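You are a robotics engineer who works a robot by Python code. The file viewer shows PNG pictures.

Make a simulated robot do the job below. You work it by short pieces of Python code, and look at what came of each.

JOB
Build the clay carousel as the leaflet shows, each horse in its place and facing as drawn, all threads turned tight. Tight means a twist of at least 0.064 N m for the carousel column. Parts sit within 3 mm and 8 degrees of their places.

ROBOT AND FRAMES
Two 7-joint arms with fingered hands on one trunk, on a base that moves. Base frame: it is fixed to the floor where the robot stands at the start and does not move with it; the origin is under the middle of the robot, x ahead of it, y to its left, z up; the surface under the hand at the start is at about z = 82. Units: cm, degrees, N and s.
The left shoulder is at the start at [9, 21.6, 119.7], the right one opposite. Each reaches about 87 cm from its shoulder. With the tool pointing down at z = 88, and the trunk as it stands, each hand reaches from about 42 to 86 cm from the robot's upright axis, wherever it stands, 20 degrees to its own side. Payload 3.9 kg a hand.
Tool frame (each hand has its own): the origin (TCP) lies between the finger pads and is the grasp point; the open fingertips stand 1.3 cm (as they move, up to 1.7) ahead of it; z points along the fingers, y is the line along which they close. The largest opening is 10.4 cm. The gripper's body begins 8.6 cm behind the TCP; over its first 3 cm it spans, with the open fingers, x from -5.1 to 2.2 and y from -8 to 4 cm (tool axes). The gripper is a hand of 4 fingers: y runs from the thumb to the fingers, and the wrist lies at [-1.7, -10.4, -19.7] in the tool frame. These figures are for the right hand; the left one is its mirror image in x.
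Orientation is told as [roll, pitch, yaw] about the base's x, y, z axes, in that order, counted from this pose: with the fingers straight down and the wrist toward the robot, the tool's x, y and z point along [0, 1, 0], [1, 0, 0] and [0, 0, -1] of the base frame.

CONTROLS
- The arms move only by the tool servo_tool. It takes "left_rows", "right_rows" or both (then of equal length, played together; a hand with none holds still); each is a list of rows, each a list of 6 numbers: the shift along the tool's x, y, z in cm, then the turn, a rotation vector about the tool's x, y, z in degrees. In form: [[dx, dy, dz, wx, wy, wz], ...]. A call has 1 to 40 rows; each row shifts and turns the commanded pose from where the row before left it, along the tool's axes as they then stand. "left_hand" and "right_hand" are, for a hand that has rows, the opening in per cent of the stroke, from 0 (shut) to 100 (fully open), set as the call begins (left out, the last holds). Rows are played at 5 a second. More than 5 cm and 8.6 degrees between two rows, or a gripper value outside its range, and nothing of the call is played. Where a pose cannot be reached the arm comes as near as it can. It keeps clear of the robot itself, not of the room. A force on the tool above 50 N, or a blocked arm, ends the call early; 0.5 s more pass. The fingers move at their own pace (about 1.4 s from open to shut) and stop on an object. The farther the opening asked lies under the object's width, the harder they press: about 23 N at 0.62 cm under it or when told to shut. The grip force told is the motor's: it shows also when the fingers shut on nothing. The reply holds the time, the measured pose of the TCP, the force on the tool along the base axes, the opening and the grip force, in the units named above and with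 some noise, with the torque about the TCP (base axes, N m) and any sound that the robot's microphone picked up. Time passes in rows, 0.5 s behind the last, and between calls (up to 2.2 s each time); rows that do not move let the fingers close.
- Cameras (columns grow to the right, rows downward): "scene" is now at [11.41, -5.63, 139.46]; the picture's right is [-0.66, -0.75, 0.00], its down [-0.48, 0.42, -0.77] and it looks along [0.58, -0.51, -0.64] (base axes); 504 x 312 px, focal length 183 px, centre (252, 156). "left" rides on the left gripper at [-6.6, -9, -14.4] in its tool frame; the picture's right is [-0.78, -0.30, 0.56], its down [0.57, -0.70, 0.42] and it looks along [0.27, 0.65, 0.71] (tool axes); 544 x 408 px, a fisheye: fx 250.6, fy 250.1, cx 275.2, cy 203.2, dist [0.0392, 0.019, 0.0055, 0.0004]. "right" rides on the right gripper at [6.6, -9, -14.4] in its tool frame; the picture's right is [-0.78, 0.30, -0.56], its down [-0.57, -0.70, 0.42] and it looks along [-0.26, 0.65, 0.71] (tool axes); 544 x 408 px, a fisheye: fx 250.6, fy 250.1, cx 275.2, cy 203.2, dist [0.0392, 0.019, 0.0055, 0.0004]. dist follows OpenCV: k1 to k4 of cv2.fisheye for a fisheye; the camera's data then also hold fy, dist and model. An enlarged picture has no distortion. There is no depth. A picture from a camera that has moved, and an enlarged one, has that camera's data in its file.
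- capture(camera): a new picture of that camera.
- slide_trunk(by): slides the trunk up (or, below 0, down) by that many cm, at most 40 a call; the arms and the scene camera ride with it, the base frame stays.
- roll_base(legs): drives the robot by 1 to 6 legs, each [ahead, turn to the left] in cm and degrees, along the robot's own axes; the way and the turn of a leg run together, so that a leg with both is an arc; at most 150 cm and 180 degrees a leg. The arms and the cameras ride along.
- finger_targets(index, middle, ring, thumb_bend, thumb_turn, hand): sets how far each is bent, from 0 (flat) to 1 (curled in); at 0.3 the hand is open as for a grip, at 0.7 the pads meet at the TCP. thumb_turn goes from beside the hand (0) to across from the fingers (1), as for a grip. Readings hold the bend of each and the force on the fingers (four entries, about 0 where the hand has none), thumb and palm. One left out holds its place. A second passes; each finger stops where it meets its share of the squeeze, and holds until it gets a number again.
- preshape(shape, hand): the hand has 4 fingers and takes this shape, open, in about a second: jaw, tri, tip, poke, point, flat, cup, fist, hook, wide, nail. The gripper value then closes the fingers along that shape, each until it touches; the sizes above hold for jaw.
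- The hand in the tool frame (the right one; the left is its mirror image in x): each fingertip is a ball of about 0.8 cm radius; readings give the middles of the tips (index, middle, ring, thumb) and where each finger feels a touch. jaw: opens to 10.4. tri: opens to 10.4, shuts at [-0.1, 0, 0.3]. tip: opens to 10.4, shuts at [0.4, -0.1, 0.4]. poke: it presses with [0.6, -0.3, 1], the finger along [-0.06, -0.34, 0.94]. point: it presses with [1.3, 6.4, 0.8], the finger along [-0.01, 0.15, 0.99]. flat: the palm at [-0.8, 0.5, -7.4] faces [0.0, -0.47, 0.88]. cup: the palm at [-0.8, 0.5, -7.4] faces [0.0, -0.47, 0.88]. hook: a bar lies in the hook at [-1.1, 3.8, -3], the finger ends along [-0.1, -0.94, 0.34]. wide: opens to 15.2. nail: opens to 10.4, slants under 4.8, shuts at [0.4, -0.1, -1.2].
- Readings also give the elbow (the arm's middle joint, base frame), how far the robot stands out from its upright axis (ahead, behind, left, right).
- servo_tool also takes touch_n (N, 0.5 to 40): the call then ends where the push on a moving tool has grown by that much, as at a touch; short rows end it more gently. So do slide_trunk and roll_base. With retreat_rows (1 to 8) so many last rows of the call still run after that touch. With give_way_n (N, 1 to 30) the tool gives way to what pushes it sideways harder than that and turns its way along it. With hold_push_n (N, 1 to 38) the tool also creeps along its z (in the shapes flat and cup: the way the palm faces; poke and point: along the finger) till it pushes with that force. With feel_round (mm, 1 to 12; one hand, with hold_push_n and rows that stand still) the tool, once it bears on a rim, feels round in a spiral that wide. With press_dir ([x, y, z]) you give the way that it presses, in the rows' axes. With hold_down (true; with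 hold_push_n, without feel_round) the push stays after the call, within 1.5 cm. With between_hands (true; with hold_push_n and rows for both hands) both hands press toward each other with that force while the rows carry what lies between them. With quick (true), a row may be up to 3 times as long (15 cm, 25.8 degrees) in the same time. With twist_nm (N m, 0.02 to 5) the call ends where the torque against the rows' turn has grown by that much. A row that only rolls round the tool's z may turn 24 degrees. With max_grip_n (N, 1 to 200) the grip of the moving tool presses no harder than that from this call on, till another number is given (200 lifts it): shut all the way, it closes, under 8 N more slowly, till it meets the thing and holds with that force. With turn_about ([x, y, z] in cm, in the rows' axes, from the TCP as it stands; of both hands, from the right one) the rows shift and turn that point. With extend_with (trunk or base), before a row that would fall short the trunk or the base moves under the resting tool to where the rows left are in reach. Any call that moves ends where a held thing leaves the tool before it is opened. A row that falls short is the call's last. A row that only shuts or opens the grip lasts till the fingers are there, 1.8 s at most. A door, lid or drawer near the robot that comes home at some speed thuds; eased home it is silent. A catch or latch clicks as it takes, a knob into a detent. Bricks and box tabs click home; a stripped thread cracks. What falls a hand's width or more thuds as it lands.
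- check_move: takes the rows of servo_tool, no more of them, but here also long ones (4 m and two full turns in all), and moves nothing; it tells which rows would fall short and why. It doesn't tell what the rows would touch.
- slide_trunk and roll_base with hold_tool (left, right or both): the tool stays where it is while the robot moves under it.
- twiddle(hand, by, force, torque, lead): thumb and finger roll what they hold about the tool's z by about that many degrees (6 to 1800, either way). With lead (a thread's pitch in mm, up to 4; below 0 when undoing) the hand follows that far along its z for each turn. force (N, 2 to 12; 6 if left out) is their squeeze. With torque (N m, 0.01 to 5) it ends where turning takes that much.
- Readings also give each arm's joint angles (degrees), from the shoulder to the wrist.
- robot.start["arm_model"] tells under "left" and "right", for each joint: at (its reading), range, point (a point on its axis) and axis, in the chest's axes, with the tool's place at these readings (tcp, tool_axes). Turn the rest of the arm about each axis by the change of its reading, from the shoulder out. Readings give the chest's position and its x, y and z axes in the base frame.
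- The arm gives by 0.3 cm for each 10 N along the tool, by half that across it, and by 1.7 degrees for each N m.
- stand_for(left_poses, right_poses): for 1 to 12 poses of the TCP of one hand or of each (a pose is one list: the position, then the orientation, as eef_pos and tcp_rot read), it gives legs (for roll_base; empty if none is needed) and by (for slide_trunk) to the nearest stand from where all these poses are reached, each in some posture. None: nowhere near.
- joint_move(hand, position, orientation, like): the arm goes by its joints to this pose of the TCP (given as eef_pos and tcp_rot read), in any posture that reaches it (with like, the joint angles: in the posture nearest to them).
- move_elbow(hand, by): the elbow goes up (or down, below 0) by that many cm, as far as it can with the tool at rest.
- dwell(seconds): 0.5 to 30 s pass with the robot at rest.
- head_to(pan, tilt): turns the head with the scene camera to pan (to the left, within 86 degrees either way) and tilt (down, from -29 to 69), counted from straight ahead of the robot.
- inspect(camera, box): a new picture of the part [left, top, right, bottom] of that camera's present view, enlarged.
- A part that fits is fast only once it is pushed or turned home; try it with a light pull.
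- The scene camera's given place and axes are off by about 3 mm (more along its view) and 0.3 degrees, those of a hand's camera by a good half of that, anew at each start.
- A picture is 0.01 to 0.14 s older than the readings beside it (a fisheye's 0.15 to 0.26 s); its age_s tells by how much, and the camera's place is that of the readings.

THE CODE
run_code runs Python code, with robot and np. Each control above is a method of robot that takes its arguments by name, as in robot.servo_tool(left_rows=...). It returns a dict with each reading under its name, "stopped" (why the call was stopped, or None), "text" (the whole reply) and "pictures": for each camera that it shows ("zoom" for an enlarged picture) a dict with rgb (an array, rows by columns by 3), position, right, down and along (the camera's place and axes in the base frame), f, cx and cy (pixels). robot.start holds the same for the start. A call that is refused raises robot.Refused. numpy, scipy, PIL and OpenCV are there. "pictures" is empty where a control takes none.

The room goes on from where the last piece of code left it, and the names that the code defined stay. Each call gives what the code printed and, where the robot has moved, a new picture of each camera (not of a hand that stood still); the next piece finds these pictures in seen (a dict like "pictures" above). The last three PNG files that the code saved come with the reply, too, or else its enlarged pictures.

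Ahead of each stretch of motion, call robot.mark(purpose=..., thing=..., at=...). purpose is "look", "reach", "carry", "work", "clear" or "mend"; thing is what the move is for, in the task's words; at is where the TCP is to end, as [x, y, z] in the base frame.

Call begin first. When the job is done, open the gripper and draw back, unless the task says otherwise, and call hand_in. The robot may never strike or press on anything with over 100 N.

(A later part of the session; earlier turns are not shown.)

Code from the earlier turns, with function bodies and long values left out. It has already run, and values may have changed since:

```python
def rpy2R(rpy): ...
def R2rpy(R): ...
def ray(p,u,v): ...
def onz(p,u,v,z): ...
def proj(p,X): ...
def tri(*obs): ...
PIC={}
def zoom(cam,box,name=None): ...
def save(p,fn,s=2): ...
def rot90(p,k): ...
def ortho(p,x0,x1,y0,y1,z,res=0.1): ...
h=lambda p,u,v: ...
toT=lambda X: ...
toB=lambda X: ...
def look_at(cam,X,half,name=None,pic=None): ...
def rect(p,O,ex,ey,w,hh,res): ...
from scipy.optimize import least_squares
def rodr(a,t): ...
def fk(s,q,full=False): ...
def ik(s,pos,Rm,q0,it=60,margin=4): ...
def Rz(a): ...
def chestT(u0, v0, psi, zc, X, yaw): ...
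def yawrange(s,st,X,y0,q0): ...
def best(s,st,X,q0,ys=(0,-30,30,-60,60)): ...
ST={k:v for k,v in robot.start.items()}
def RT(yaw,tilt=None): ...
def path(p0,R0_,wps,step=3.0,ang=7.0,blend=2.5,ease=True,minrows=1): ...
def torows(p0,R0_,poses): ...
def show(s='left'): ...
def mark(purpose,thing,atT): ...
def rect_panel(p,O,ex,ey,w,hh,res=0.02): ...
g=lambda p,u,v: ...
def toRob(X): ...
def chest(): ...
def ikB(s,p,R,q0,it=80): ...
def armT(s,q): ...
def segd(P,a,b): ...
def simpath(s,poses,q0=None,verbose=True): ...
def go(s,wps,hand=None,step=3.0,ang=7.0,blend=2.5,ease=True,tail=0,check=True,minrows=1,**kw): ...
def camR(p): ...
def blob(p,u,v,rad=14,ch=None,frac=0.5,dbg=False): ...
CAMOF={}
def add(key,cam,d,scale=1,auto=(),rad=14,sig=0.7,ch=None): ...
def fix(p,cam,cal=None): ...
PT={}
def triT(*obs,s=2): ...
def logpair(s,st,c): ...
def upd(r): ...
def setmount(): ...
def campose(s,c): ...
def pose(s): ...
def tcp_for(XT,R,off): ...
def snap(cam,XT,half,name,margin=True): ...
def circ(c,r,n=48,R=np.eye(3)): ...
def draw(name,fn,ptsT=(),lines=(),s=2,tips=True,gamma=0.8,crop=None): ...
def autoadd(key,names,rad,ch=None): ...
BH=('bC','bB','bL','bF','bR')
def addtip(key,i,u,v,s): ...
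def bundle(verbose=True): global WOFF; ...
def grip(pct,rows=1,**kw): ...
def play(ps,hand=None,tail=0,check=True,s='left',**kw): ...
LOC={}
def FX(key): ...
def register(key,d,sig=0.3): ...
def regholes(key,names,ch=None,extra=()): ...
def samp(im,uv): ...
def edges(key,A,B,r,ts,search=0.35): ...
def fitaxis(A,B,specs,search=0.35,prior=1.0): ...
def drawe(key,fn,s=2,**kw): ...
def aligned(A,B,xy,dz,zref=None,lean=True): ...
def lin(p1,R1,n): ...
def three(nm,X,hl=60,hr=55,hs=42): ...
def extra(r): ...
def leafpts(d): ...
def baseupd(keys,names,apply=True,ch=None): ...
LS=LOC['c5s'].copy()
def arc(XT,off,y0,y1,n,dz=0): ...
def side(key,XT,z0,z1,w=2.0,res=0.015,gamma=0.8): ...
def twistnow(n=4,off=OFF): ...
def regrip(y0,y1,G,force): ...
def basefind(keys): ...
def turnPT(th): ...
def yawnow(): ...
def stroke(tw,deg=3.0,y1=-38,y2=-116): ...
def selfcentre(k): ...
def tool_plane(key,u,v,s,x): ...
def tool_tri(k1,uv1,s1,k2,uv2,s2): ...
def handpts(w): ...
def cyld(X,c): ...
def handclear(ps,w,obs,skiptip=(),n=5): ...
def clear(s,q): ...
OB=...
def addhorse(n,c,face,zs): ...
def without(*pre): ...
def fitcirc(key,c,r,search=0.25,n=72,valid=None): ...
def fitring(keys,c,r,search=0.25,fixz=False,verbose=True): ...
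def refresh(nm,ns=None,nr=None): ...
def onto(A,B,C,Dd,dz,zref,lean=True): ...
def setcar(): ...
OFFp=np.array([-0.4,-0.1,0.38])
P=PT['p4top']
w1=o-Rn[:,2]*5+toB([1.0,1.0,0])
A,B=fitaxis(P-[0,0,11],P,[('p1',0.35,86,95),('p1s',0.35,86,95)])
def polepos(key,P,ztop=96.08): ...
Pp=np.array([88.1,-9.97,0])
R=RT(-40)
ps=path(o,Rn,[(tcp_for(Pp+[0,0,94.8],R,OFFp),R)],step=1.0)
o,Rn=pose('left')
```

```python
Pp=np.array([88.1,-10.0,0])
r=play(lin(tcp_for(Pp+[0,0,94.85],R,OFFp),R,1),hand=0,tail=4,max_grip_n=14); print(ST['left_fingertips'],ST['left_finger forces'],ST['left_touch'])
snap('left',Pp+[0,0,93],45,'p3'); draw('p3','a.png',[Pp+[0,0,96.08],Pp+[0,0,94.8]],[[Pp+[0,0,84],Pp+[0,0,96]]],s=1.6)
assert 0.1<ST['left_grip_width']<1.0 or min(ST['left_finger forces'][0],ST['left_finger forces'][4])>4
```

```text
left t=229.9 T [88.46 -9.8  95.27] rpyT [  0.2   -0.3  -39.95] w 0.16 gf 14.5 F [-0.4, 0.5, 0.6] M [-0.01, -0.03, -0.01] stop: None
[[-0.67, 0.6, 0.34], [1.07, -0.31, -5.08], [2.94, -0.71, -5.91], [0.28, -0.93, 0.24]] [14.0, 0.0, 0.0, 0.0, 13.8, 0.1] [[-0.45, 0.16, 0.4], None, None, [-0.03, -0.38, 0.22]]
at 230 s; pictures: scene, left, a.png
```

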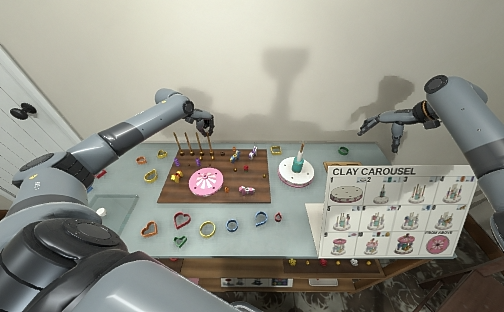

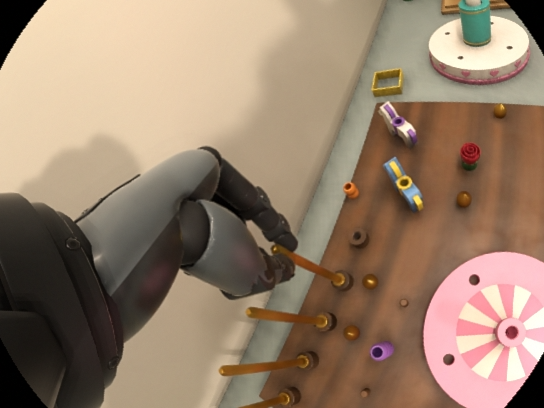

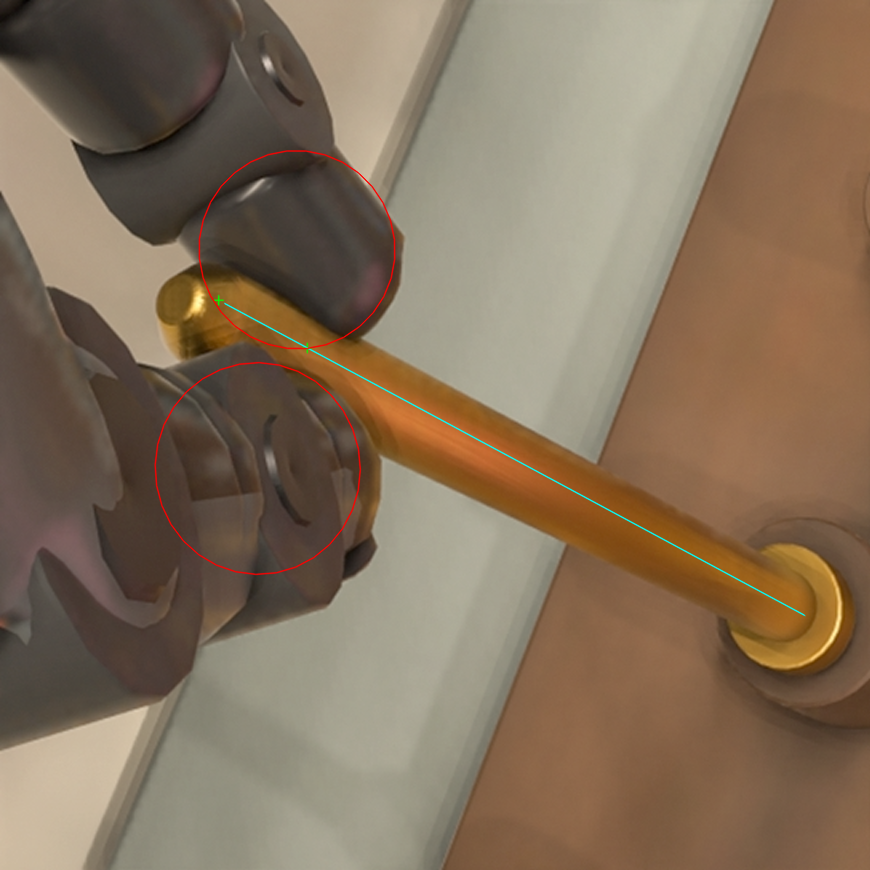

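```python
OFFh=np.array([-0.23,-0.12,0.32])
def carry_pole(hole,yaw,via,tilt=None,hover=97.6,off=OFFh):
    o,Rn=pose('left'); H=PT[hole]; R=RT(yaw,tilt); y0=yawnow(); G0=toT(o+Rn@off)
    wps=[(o+[0,0,7.5],Rn)]
    for j,v in enumerate(via):
        Rv=RT(y0+(yaw-y0)*(j+1)/(len(via)+0.3),tilt); wps.append((tcp_for([v[0],v[1],103],Rv,off),Rv))
    wps+=[(tcp_for([H[0],H[1],102],R,off),R),(tcp_for([H[0],H[1],hover],R,off),R)]
    ps=[(o+[0,0,z],Rn) for z in (0.4,1.0,1.9)]+path(o+[0,0,1.9],Rn,wps,step=2.8,blend=3.5)
    G=np.array([toT(p+Rr@off) for p,Rr in ps[4:]])
    dmin={k:min(cyld(G-[0,0,dz],c).min() for dz in (0,3,6,9,12.2))-0.6 for k,c in OB.items()}
    print(len(ps),'rod',sorted([(round(v,1),k) for k,v in dmin.items()])[:4],'hand',handclear(ps[3:],0.3,OB,n=3)); simpath('left',ps)
    mark('carry','pole',[H[0],H[1],hover])
    return play(ps,tail=2)
OB.pop('pole4')
r=carry_pole('bF',-72,[(78,-30),(71,-47)])
H=PT['bF']; three('p4',H+[0,0,5]); print(ST['left_fingertips'],ST['left_touch'])
Lz=[[H,H+[0,0,14]]]; H_=[PT[n] for n in BH[1:]]
draw('p4','a.png',H_,Lz,s=1.6,tips=False);draw('p4s','b.png',H_,Lz,s=2,tips=False);draw('p4r','c.png',H_,Lz,s=1.6,tips=False);
```

```text
26 rod [(np.float64(0.5), 'base'), (np.float64(1.9), 'drum'), (np.float64(2.8), 'bh3'), (np.float64(3.0), 'shaft')] hand {'pin': (2.4, 'thum'), 'pole3': (3.22, 'thumT'), 'shaft': (3.56, 'thumT')}
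ikerr 0.02 {'fore': 6.8, 'wr': 8.3, 'hand': 11.8, 'cam': 7.2, 'fing': 12.3, 'parts': 12.9, 'wall': 12.9, 'elbowdeg': 83.9} q [ 58.  33. -49.  84.  61. -62.   5.]
left t=235.6 T [ 74.88 -53.33  98.01] rpyT [ -0.25   0.03 -71.93] w 0.02 gf 14.6 F [0.2, -0.9, 0.1] M [0.0, -0.02, 0.04] stop: None
[[-0.62, 0.74, 0.43], [1.13, -0.14, -5.69], [2.96, -0.5, -6.49], [-0.07, -1.05, 0.33]] [[-0.67, 0.23, 0.42], None, None, [-0.26, -0.46, 0.33]]
at 236 s; pictures: scene, left, a.png, b.png, c.png
```

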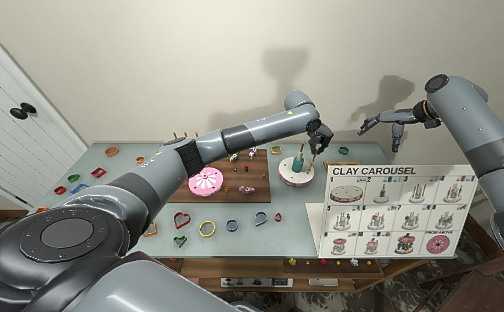

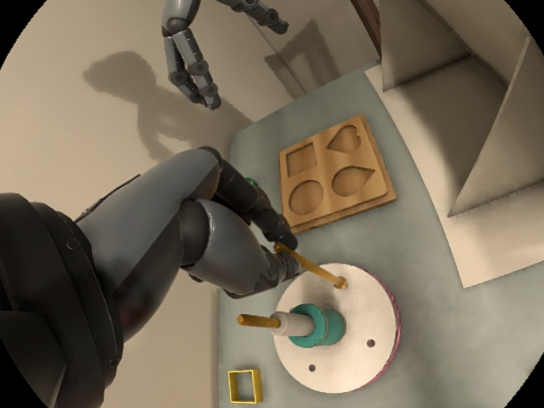

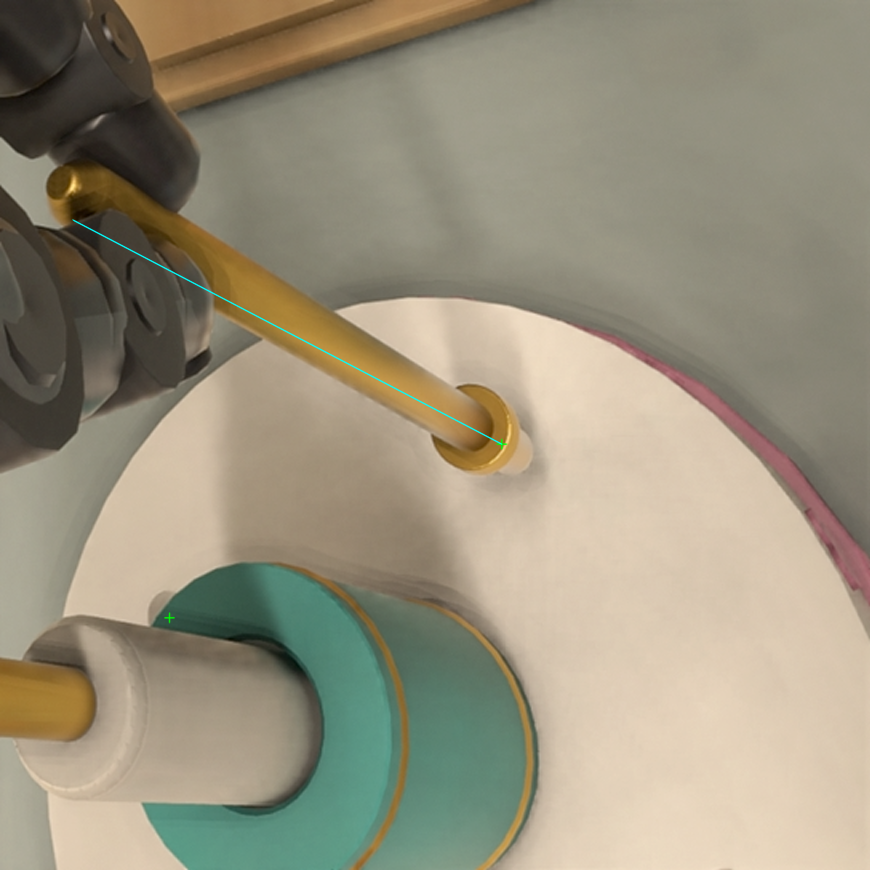

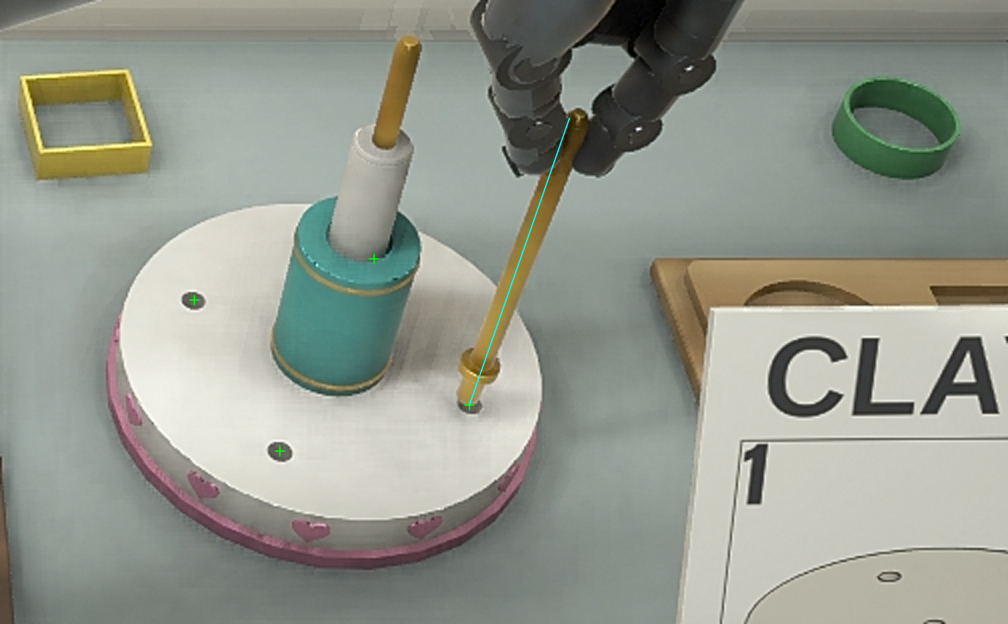

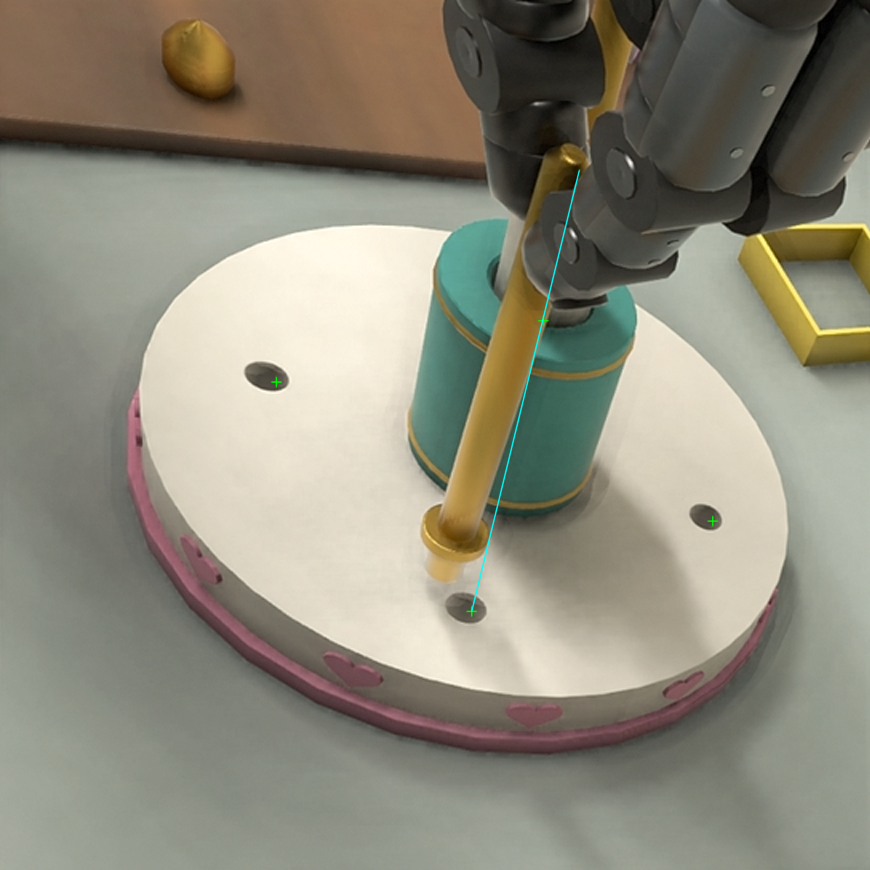

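```python
ANG=dict(bB=0,bL=90,bF=180,bR=270)
def setbase(c,ang):
    PT['bC']=np.array([c[0],c[1],84.33])
    for n,a in ANG.items(): PT[n]=PT['bC']+Rz(ang+a)@[5.2,0,0]
    setcar()
def baseang(): return np.degrees(np.arctan2(*(PT['bB']-PT['bC'])[1::-1]))
setbase(PT['bC'],baseang())
def camray(p,uv): 
    return np.array([(uv[0]-p['cx'])/p['f'],(uv[1]-p['cy'])/p['f'],1.0])
def regbase(key,holes=(),rods=(),pts=(),init=None,prior=(.15,.15,.15,.2,.2,.2),quiet=False):
    """rods: (table xy, radius, z0, z1) known upright; holes: names; pts: (table point,u,v)"""
    LOC[key]=np.zeros(6) if init is None else np.array(init); p0=fix(PIC[key],CAMOF[key])
    for it in range(2):
        p=FX(key); H,W=p['rgb'].shape[:2]; d=list(pts); M=[]
        for n in holes:
            X=toB(PT[n]); uv=proj(p,X); rad=0.42*p['f']/((X-p['position'])@p['along'])*1.5+5
            if rad<uv[0]<W-rad and rad<uv[1]<H-rad:
                b=blob(PIC[key],*uv,rad); d.append((PT[n],b[0],b[1]))
        for xy,r_,z0,z1 in rods:
            a=np.array([xy[0],xy[1],z0]);b=np.array([xy[0],xy[1],z1])
            for e in edges(key,a,b,r_,np.linspace(0,1,max(3,int((z1-z0)/0.5))),0.3 if it==0 else 0.12):
                r1,r2=camray(p,e[3]),camray(p,e[4]); M.append((toB(a),r1/np.linalg.norm(r1)+r2/np.linalg.norm(r2)))
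        def f(x):
            q=fix(p0,'x',{'x':x}); Rc=np.c_[q['right'],q['down'],q['along']]; r=[]
            if d: r+=list(((np.atleast_2d(proj(q,toB(np.array([a for a,_,_ in d]))))-[[u,v] for _,u,v in d])/0.3).ravel())
            for a,m in M:
                n=np.cross(Rc@m,[0,0,1.]); r.append((a-q['position'])@n/np.linalg.norm(n)/0.025)
            return np.r_[r,x/np.array(prior)]
        s=least_squares(f,LOC[key],loss='soft_l1',f_scale=1.5); LOC[key]=s.x
    k=2*len(d)
    if not quiet: print(key,'reg',s.x.round(2),'px',(s.fun[:k]*.3).round(1),'rods n=%d mad %.3f'%(len(M),np.median(np.abs(s.fun[k:-6]))*.025 if M else 0))
    return s.x
bC=PT['bC']
LS=regbase('p4s',['bB','bL'],[(bC,.99,91.5,94),(bC,.39,95.8,98.5),(bC,2.13,85.3,88.8)],init=LS)
LR=regbase('p4r',['bL','bF','bR'],[(bC,2.13,85.3,88.8)],init=LOC['b7r'])
snap('left',H*0.5+bC*0.5+[0,0,4],85,'p4'); regbase('p4',['bL','bB'],[(bC,.99,91.5,94),(bC,.39,95.8,98.5),(bC,2.13,85.3,88.8)])
H=PT['bF']; o,Rn=pose('left'); G=toT(o+Rn@[-0.45,-0.12,0.38])
A,B=fitaxis(H+[-0.55,0,1.2],np.r_[G[:2],98],[('p4',.39,88,95),('p4r',.39,88,95),('p4s',.39,88,95.5)]); print(H)
ln=[[A,B]]+[circ(A+(B-A)*(z-A[2])/(B[2]-A[2]),r_) for z,r_ in ((85.4,.37),(86.6,.65))]
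drawe('p4r','a.png',ptsT=[PT[n] for n in BH[1:]],lines=ln,tips=False,s=2);drawe('p4s','b.png',ptsT=[PT[n] for n in BH[1:]],lines=ln,tips=False,s=3)
drawe('p4','c.png',ptsT=[PT[n] for n in BH[1:]],lines=ln,tips=False,s=2);
```

```text
p4s reg [ 0.08  0.01  0.05  0.08 -0.03  0.26] px [ 0.3  0.1  0.  -0. ] rods n=17 mad 0.007
p4r reg [-0.01 -0.01  0.06 -0.2   0.16  0.13] px [-0.1  0.2 -0.9 -0.2  0.  -0.2] rods n=7 mad 0.019
p4 reg [0.02 0.18 0.12 0.19 0.19 0.32] px [-0.   0.3  0.  -0.2] rods n=17 mad 0.012
  p4 17 res med 0.042 mad 0.042 r 0.40
  p4r 17 res med 0.003 mad 0.004 r 0.40
  p4s 18 res med -0.012 mad 0.012 r 0.38
axis low [ 74.34 -52.85  85.53] high [ 74.67 -53.45  98.  ] lean deg [ 1.53 -2.79]
[ 74.8  -53.23  84.33]
at 236 s; pictures: a.png, b.png, c.png
```

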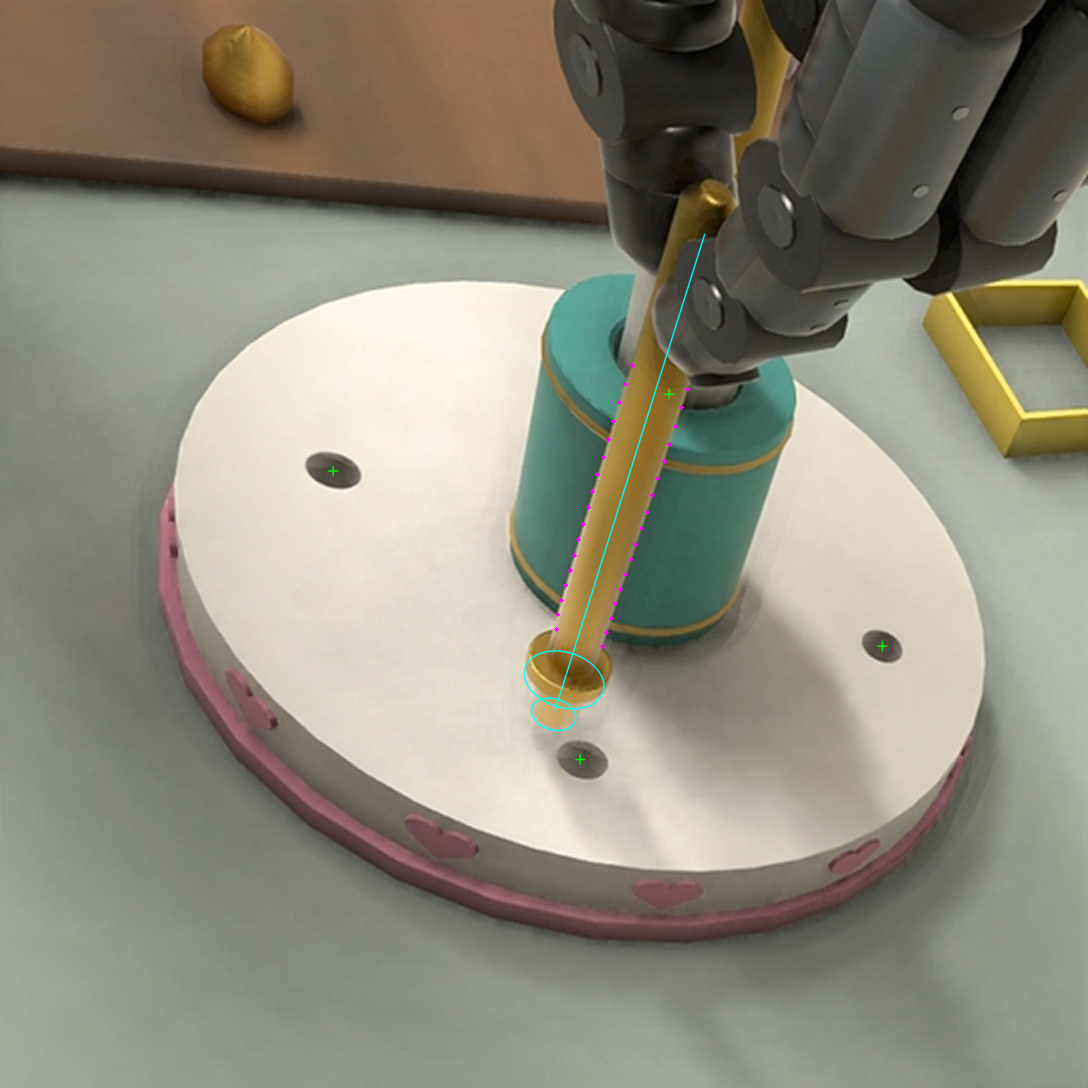

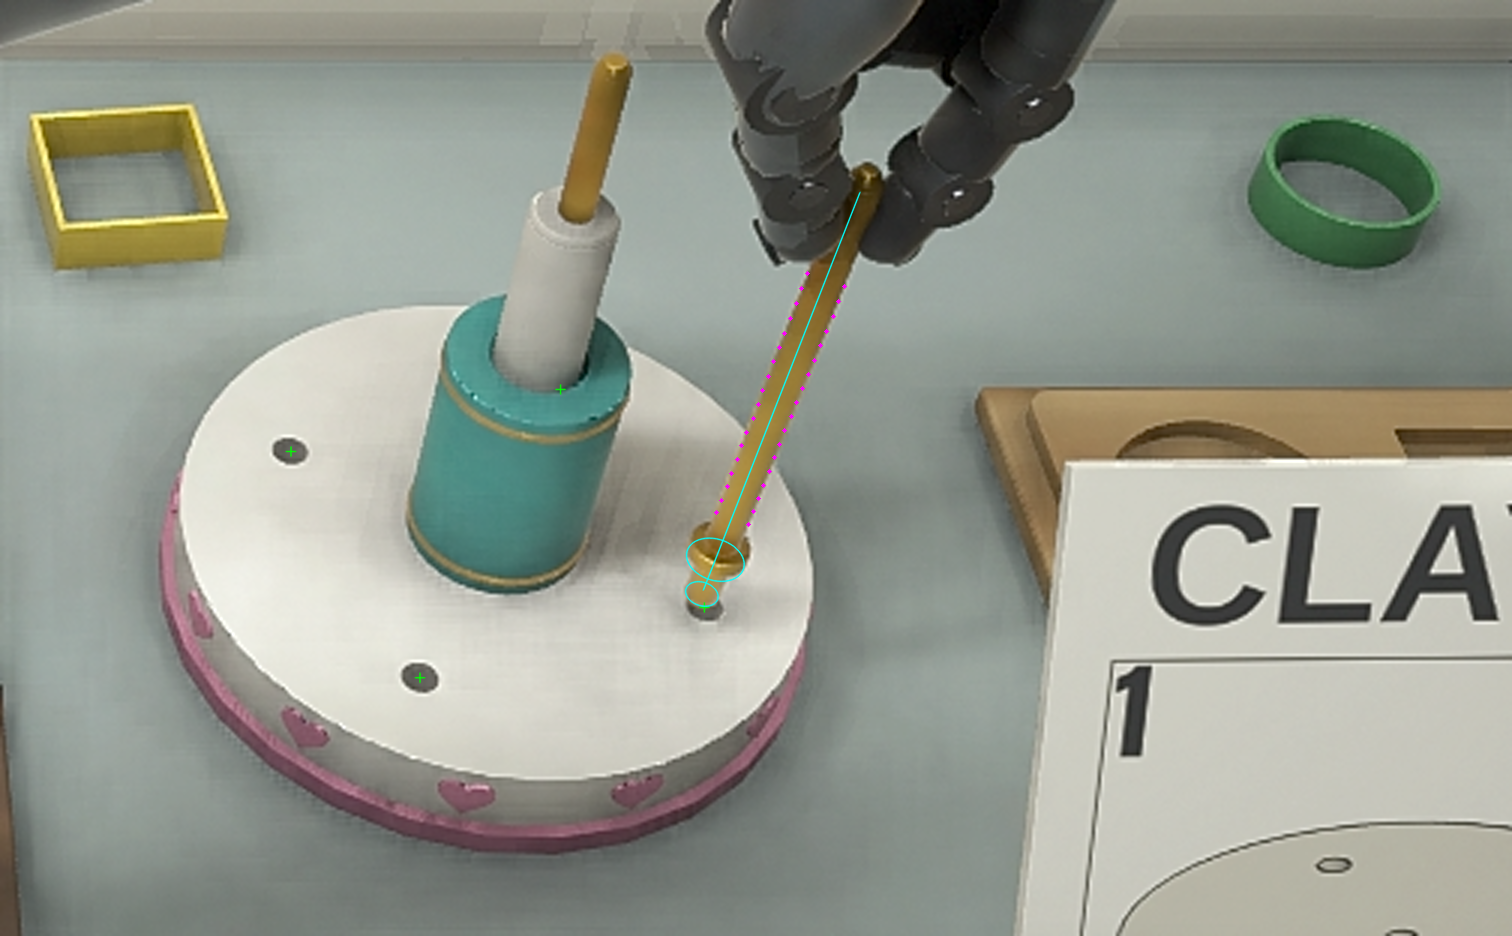

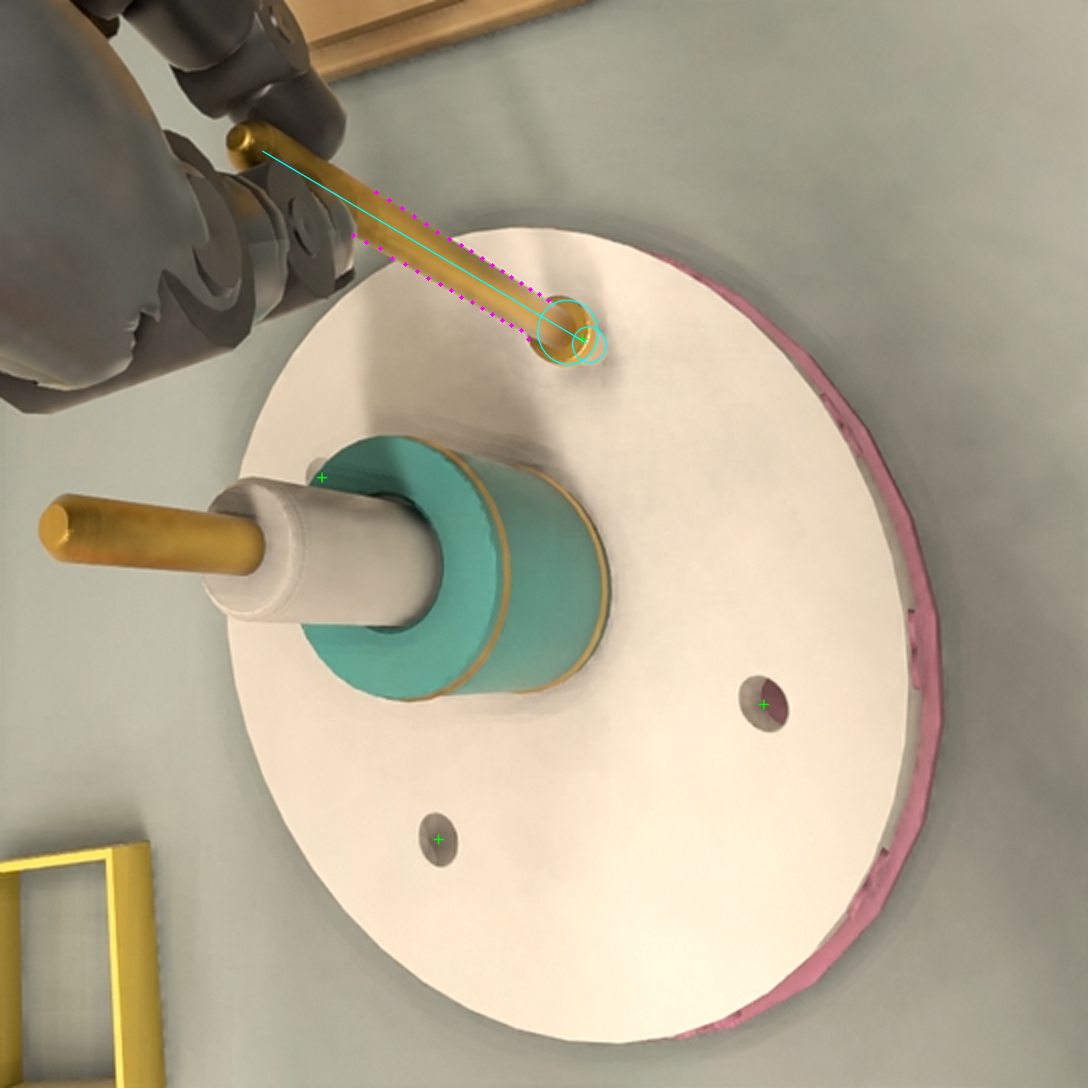

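```python
def measure_pole(nm,hole,hs,hr,zlo,rods_r=True,hl=None,guess=None):
    global LS,LR
    H=PT[hole]; bC=PT['bC']
    snap('scene',bC+[0,0,6],42,nm+'s'); snap('right',bC*0.7+H*0.3+[0,0,4],55,nm+'r')
    LS=regbase(nm+'s',hs,[(bC,.99,91.5,94),(bC,.39,95.8,98.5)],init=LS)
    LR=regbase(nm+'r',hr,[(bC,2.13,85.3,88.8)] if rods_r else [],init=LR)
    o,Rn=pose('left'); G=toT(o+Rn@[-0.45,-0.12,0.38]); a=np.r_[H[:2],zlo] if guess is None else np.r_[guess,zlo]
    A,B=fitaxis(a,np.r_[G[:2],zlo+12.5],[(nm+'r',.39,zlo+2.6,zlo+9.3),(nm+'s',.39,zlo+2.6,zlo+9.8)],search=0.35 if guess is not None else 0.25)
    print('tip off',(A-H).round(2))
    ln=[[A,B]]+[circ(A+(B-A)*dz/12.5,r_) for dz,r_ in ((0,.35),(1.35,.68))]; H_=[PT[n] for n in BH[1:]]
    drawe(nm+'r','a.png',ptsT=H_,lines=ln,tips=False,s=1.6);drawe(nm+'s','b.png',ptsT=H_,lines=ln,tips=False,s=2.4)
    return A,B
r=play(lin(*aligned(A,B,H,-0.8,85.4),3),tail=2)
A,B=measure_pole('p5','bF',['bB','bL'],['bL','bR'],84.6)
```

```text
left t=236.7 T [ 75.03 -53.09  97.05] rpyT [  0.48  -2.69 -71.99] w 0.02 gf 13.9 F [-0.3, 0.2, -0.1] M [-0.01, 0.02, -0.04] stop: None
p5s reg [ 0.01 -0.    0.02  0.06  0.01  0.23] px [ 0.2  0.  -0.2 -0. ] rods n=10 mad 0.002
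p5r reg [ 0.08  0.03  0.11 -0.07  0.05  0.04] px [-0.1 -0.  -0.2 -0. ] rods n=7 mad 0.010
  p5r 16 res med -0.000 mad 0.003 r 0.40
  p5s 18 res med -0.000 mad 0.005 r 0.38
axis low [ 74.77 -53.12  84.6 ] high [ 74.77 -53.16  97.1 ] lean deg [ 0.   -0.19]
tip off [-0.03  0.11  0.27]
at 237 s; pictures: scene, left, a.png, b.png
```

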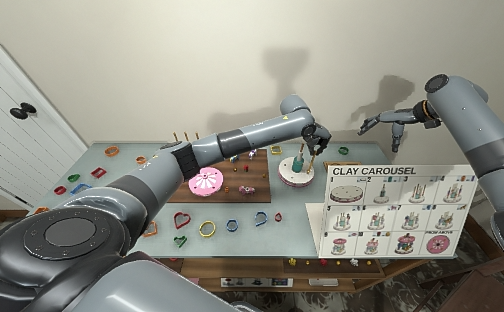

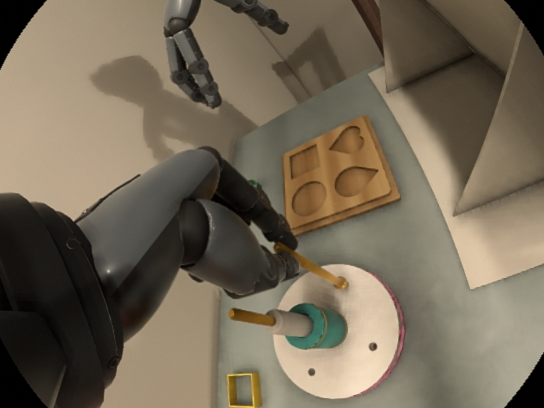

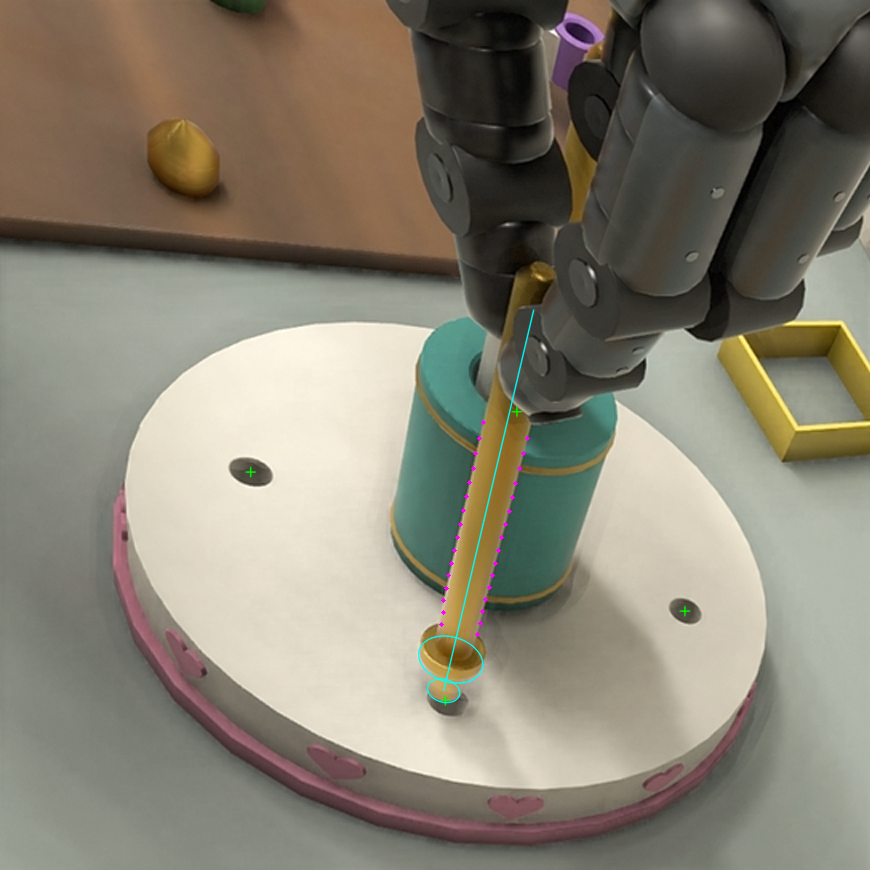

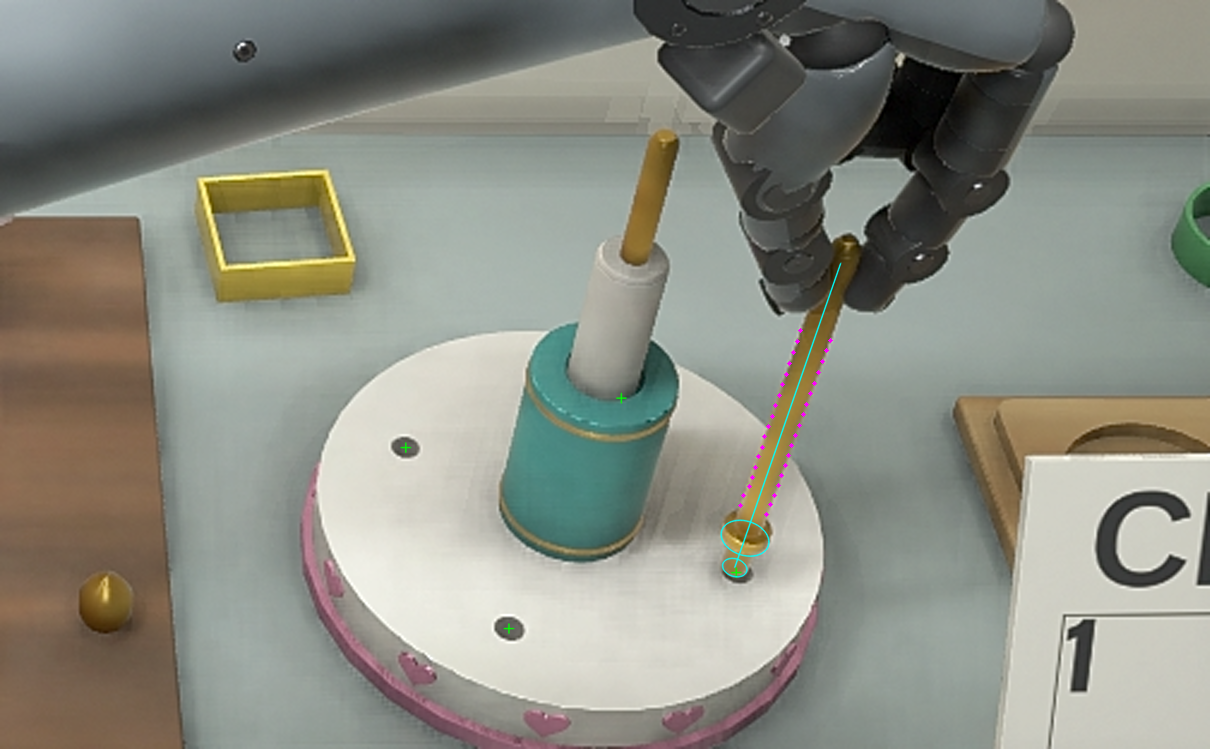

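```python
H=PT['bF']; p1,R1=aligned(A,B,H+[0.03,0,0],-0.05,84.6,lean=False); z0=pose('left')[0][2]
mark('work','pole',toT(p1)-[0,0,1.6])
r=play([(p1,R1)]+[(p1-[0,0,0.15*i],R1) for i in range(13)],touch_n=3); print('sank',z0-pose('left')[0][2],ST['left_touch'])
snap('right',H+[0,0,2],45,'p6r'); snap('scene',bC+[0,0,6],42,'p6s'); LOC['p6r']=LR; LOC['p6s']=LS
save(np.hstack([side('p6r',H,83,88),side('p6s',H,83,88),side('p6s',H,93.5,98.5)]),'a.png',1.6)
```

```text
left t=240.3 T [ 75.17 -53.12  95.34] rpyT [  0.39  -2.78 -71.88] w 0.02 gf 13.8 F [0.8, -0.7, 0.5] M [0.0, 0.0, -0.03] stop: stopped in row 14 (left hand): the force on the tool changed by as much as was asked; the commanded pose now lies on the row's line, as far along as the tool got
['heard: snap', "stopped in row 14 (left hand): the force on the tool changed by as much as was asked; the commanded pose now lies on the row's line, as far along as the tool got"]
sank 1.7167420205457091 [[-0.53, 0.23, 0.42], None, None, [-0.21, -0.34, 0.32]]
at 240 s; pictures: scene, left, a.png
```

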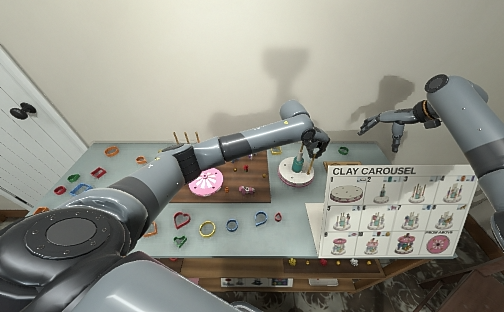

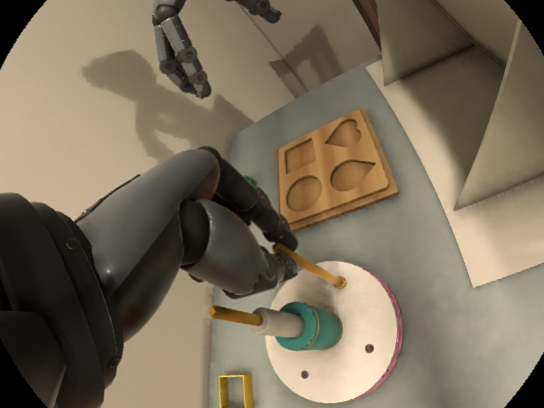

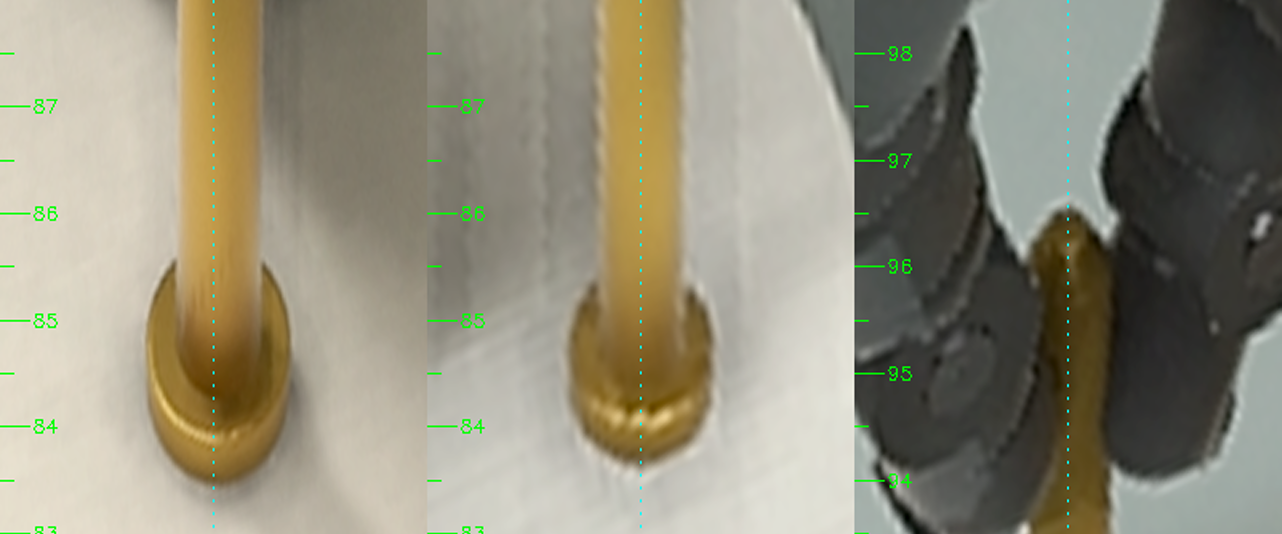

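```python
def pulltest(n=7,step=0.06,t=1.8):
    o,Rn=pose('left'); F0=ST['left_contact_force'][2]
    r=play([(o+[0,0,step*(i+1)],Rn) for i in range(n)],touch_n=t,check=False); print('rose %.2f'%(pose('left')[0][2]-o[2]),'held' if r['stopped'] else 'NO STOP'); return r
r=pulltest()
snap('right',H+[0,0,2],45,'p7r'); snap('scene',bC+[0,0,6],42,'p7s'); LOC['p7r']=LR; LOC['p7s']=LS
save(np.hstack([side('p7r',H,83,88),side('p7s',H,83,88),side('p7s',H,93.5,98.5)]),'a.png',1.6)
```

```text
left t=241.7 T [ 75.19 -53.15  95.34] rpyT [  0.4   -2.8  -71.88] w 0.02 gf 14.3 F [1.2, 0.3, 0.5] M [0.02, -0.01, 0.02] stop: stopped in row 4 (left hand): the force on the tool changed by as much as was asked; the commanded pose now lies on the row's line, as far along as the tool got
["stopped in row 4 (left hand): the force on the tool changed by as much as was asked; the commanded pose now lies on the row's line, as far along as the tool got"]
rose 0.01 held
at 242 s; pictures: scene, a.png
```

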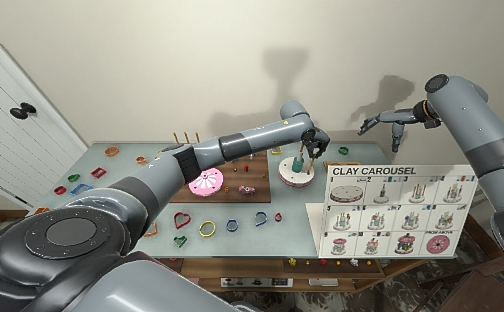

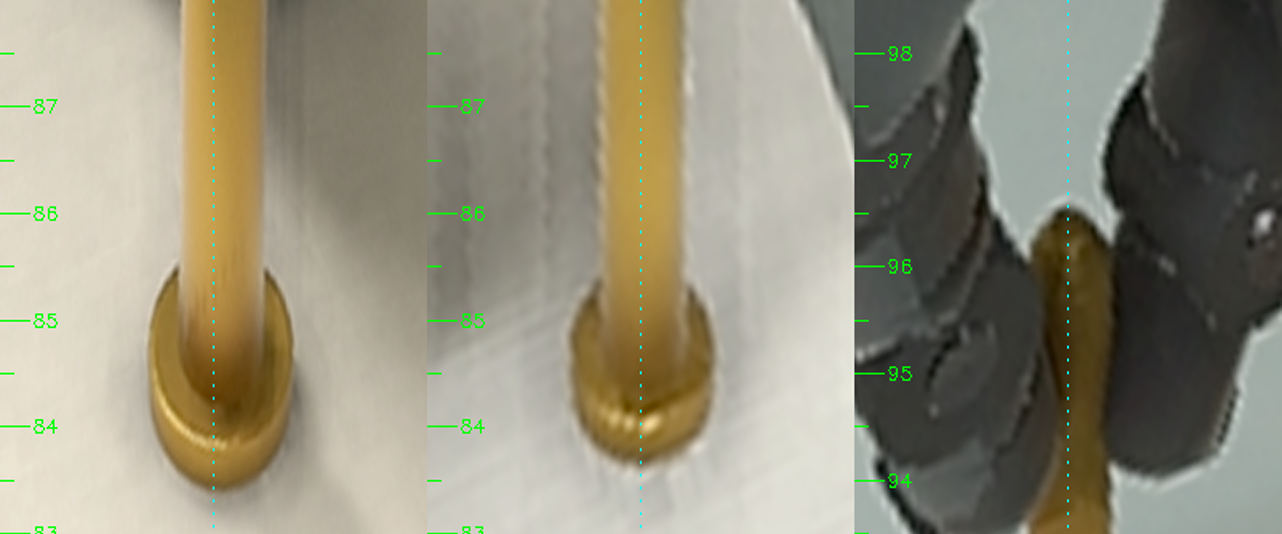

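```python
def addpole(h_): OB['P'+h_]=(*PT[h_][:2],82,96.45,.41)
addpole('bF'); PLACED=['bF']
def setcar():
    c=PT['bC']; OB['base']=(c[0],c[1],82,84.33,8.1); OB['shaft']=(c[0],c[1],82,94.9,1.0); OB['pin']=(c[0],c[1],82,99.35,.4); OB['drum']=(c[0],c[1],82,90.35,2.13)
    for h_ in PLACED: addpole(h_)
def to_pole(i,yaw=-40,tilt=None):
    o,Rn=pose('left'); P=PT['p%dtop'%i]; R=RT(yaw,tilt); G=toT(o+Rn@OFFp)
    mark('clear','pole',G*[1,1,0]+[0,0,102])
    wps=[(o+[0,0,101.8-G[2]],Rn),(tcp_for([P[0]-1,P[1]-3,101.5],R,OFFp),R),(tcp_for([P[0],P[1],100.5],R,OFFp),R),(tcp_for([P[0],P[1],98],R,OFFp),R)]
    ps=[(o,Rn),(o,Rn)]+path(o,Rn,wps,step=3.2,blend=2.5)
    print(len(ps),handclear(ps[2:],2.2,OB,n=3)); simpath('left',ps)
    mark('reach','pole',[P[0],P[1],98.3])
    r=play(ps,hand=21,tail=1)
    snap('left',P+[0,0,-4],55,'q1'); snap('scene',P+[0,0,-4],42,'q1s')
    A,B=fitaxis(P-[0,0,11],P,[('q1',0.39,86,95),('q1s',0.39,86,95)],prior=0.1)
    ln=[[A,B]]; drawe('q1','a.png',ptsT=[np.r_[B[:2],96.08]],lines=ln,s=1.4);drawe('q1s','b.png',ptsT=list(PT.values()),lines=ln,s=2)
    return B
B=to_pole(3)
```

```text
23 {'PbF': (0.63, 'indeT'), 'pole3': (1.54, 'indeT'), 'pin': (1.66, 'indeT')}
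ikerr 0.02 {'fore': 5.6, 'wr': 7.1, 'hand': 13.0, 'cam': 6.9, 'fing': 15.0, 'parts': 10.4, 'wall': 12.9, 'elbowdeg': 84.7} q [ 19.  76. -14.  87.  85. -57. -12.]
left t=247.8 T [88.49 -5.09 98.14] rpyT [ -0.1   -0.2  -40.51] w 2.0 gf 0.1 F [-1.1, 0.7, -0.3] M [0.02, -0.01, 0.0] stop: None
  q1 22 res med -0.001 mad 0.003 r 0.39
  q1s 22 res med -0.001 mad 0.005 r 0.39
axis low [87.86 -5.3  85.22] high [87.82 -5.29 96.22] lean deg [-0.23  0.07]
at 248 s; pictures: scene, left, a.png, b.png
```

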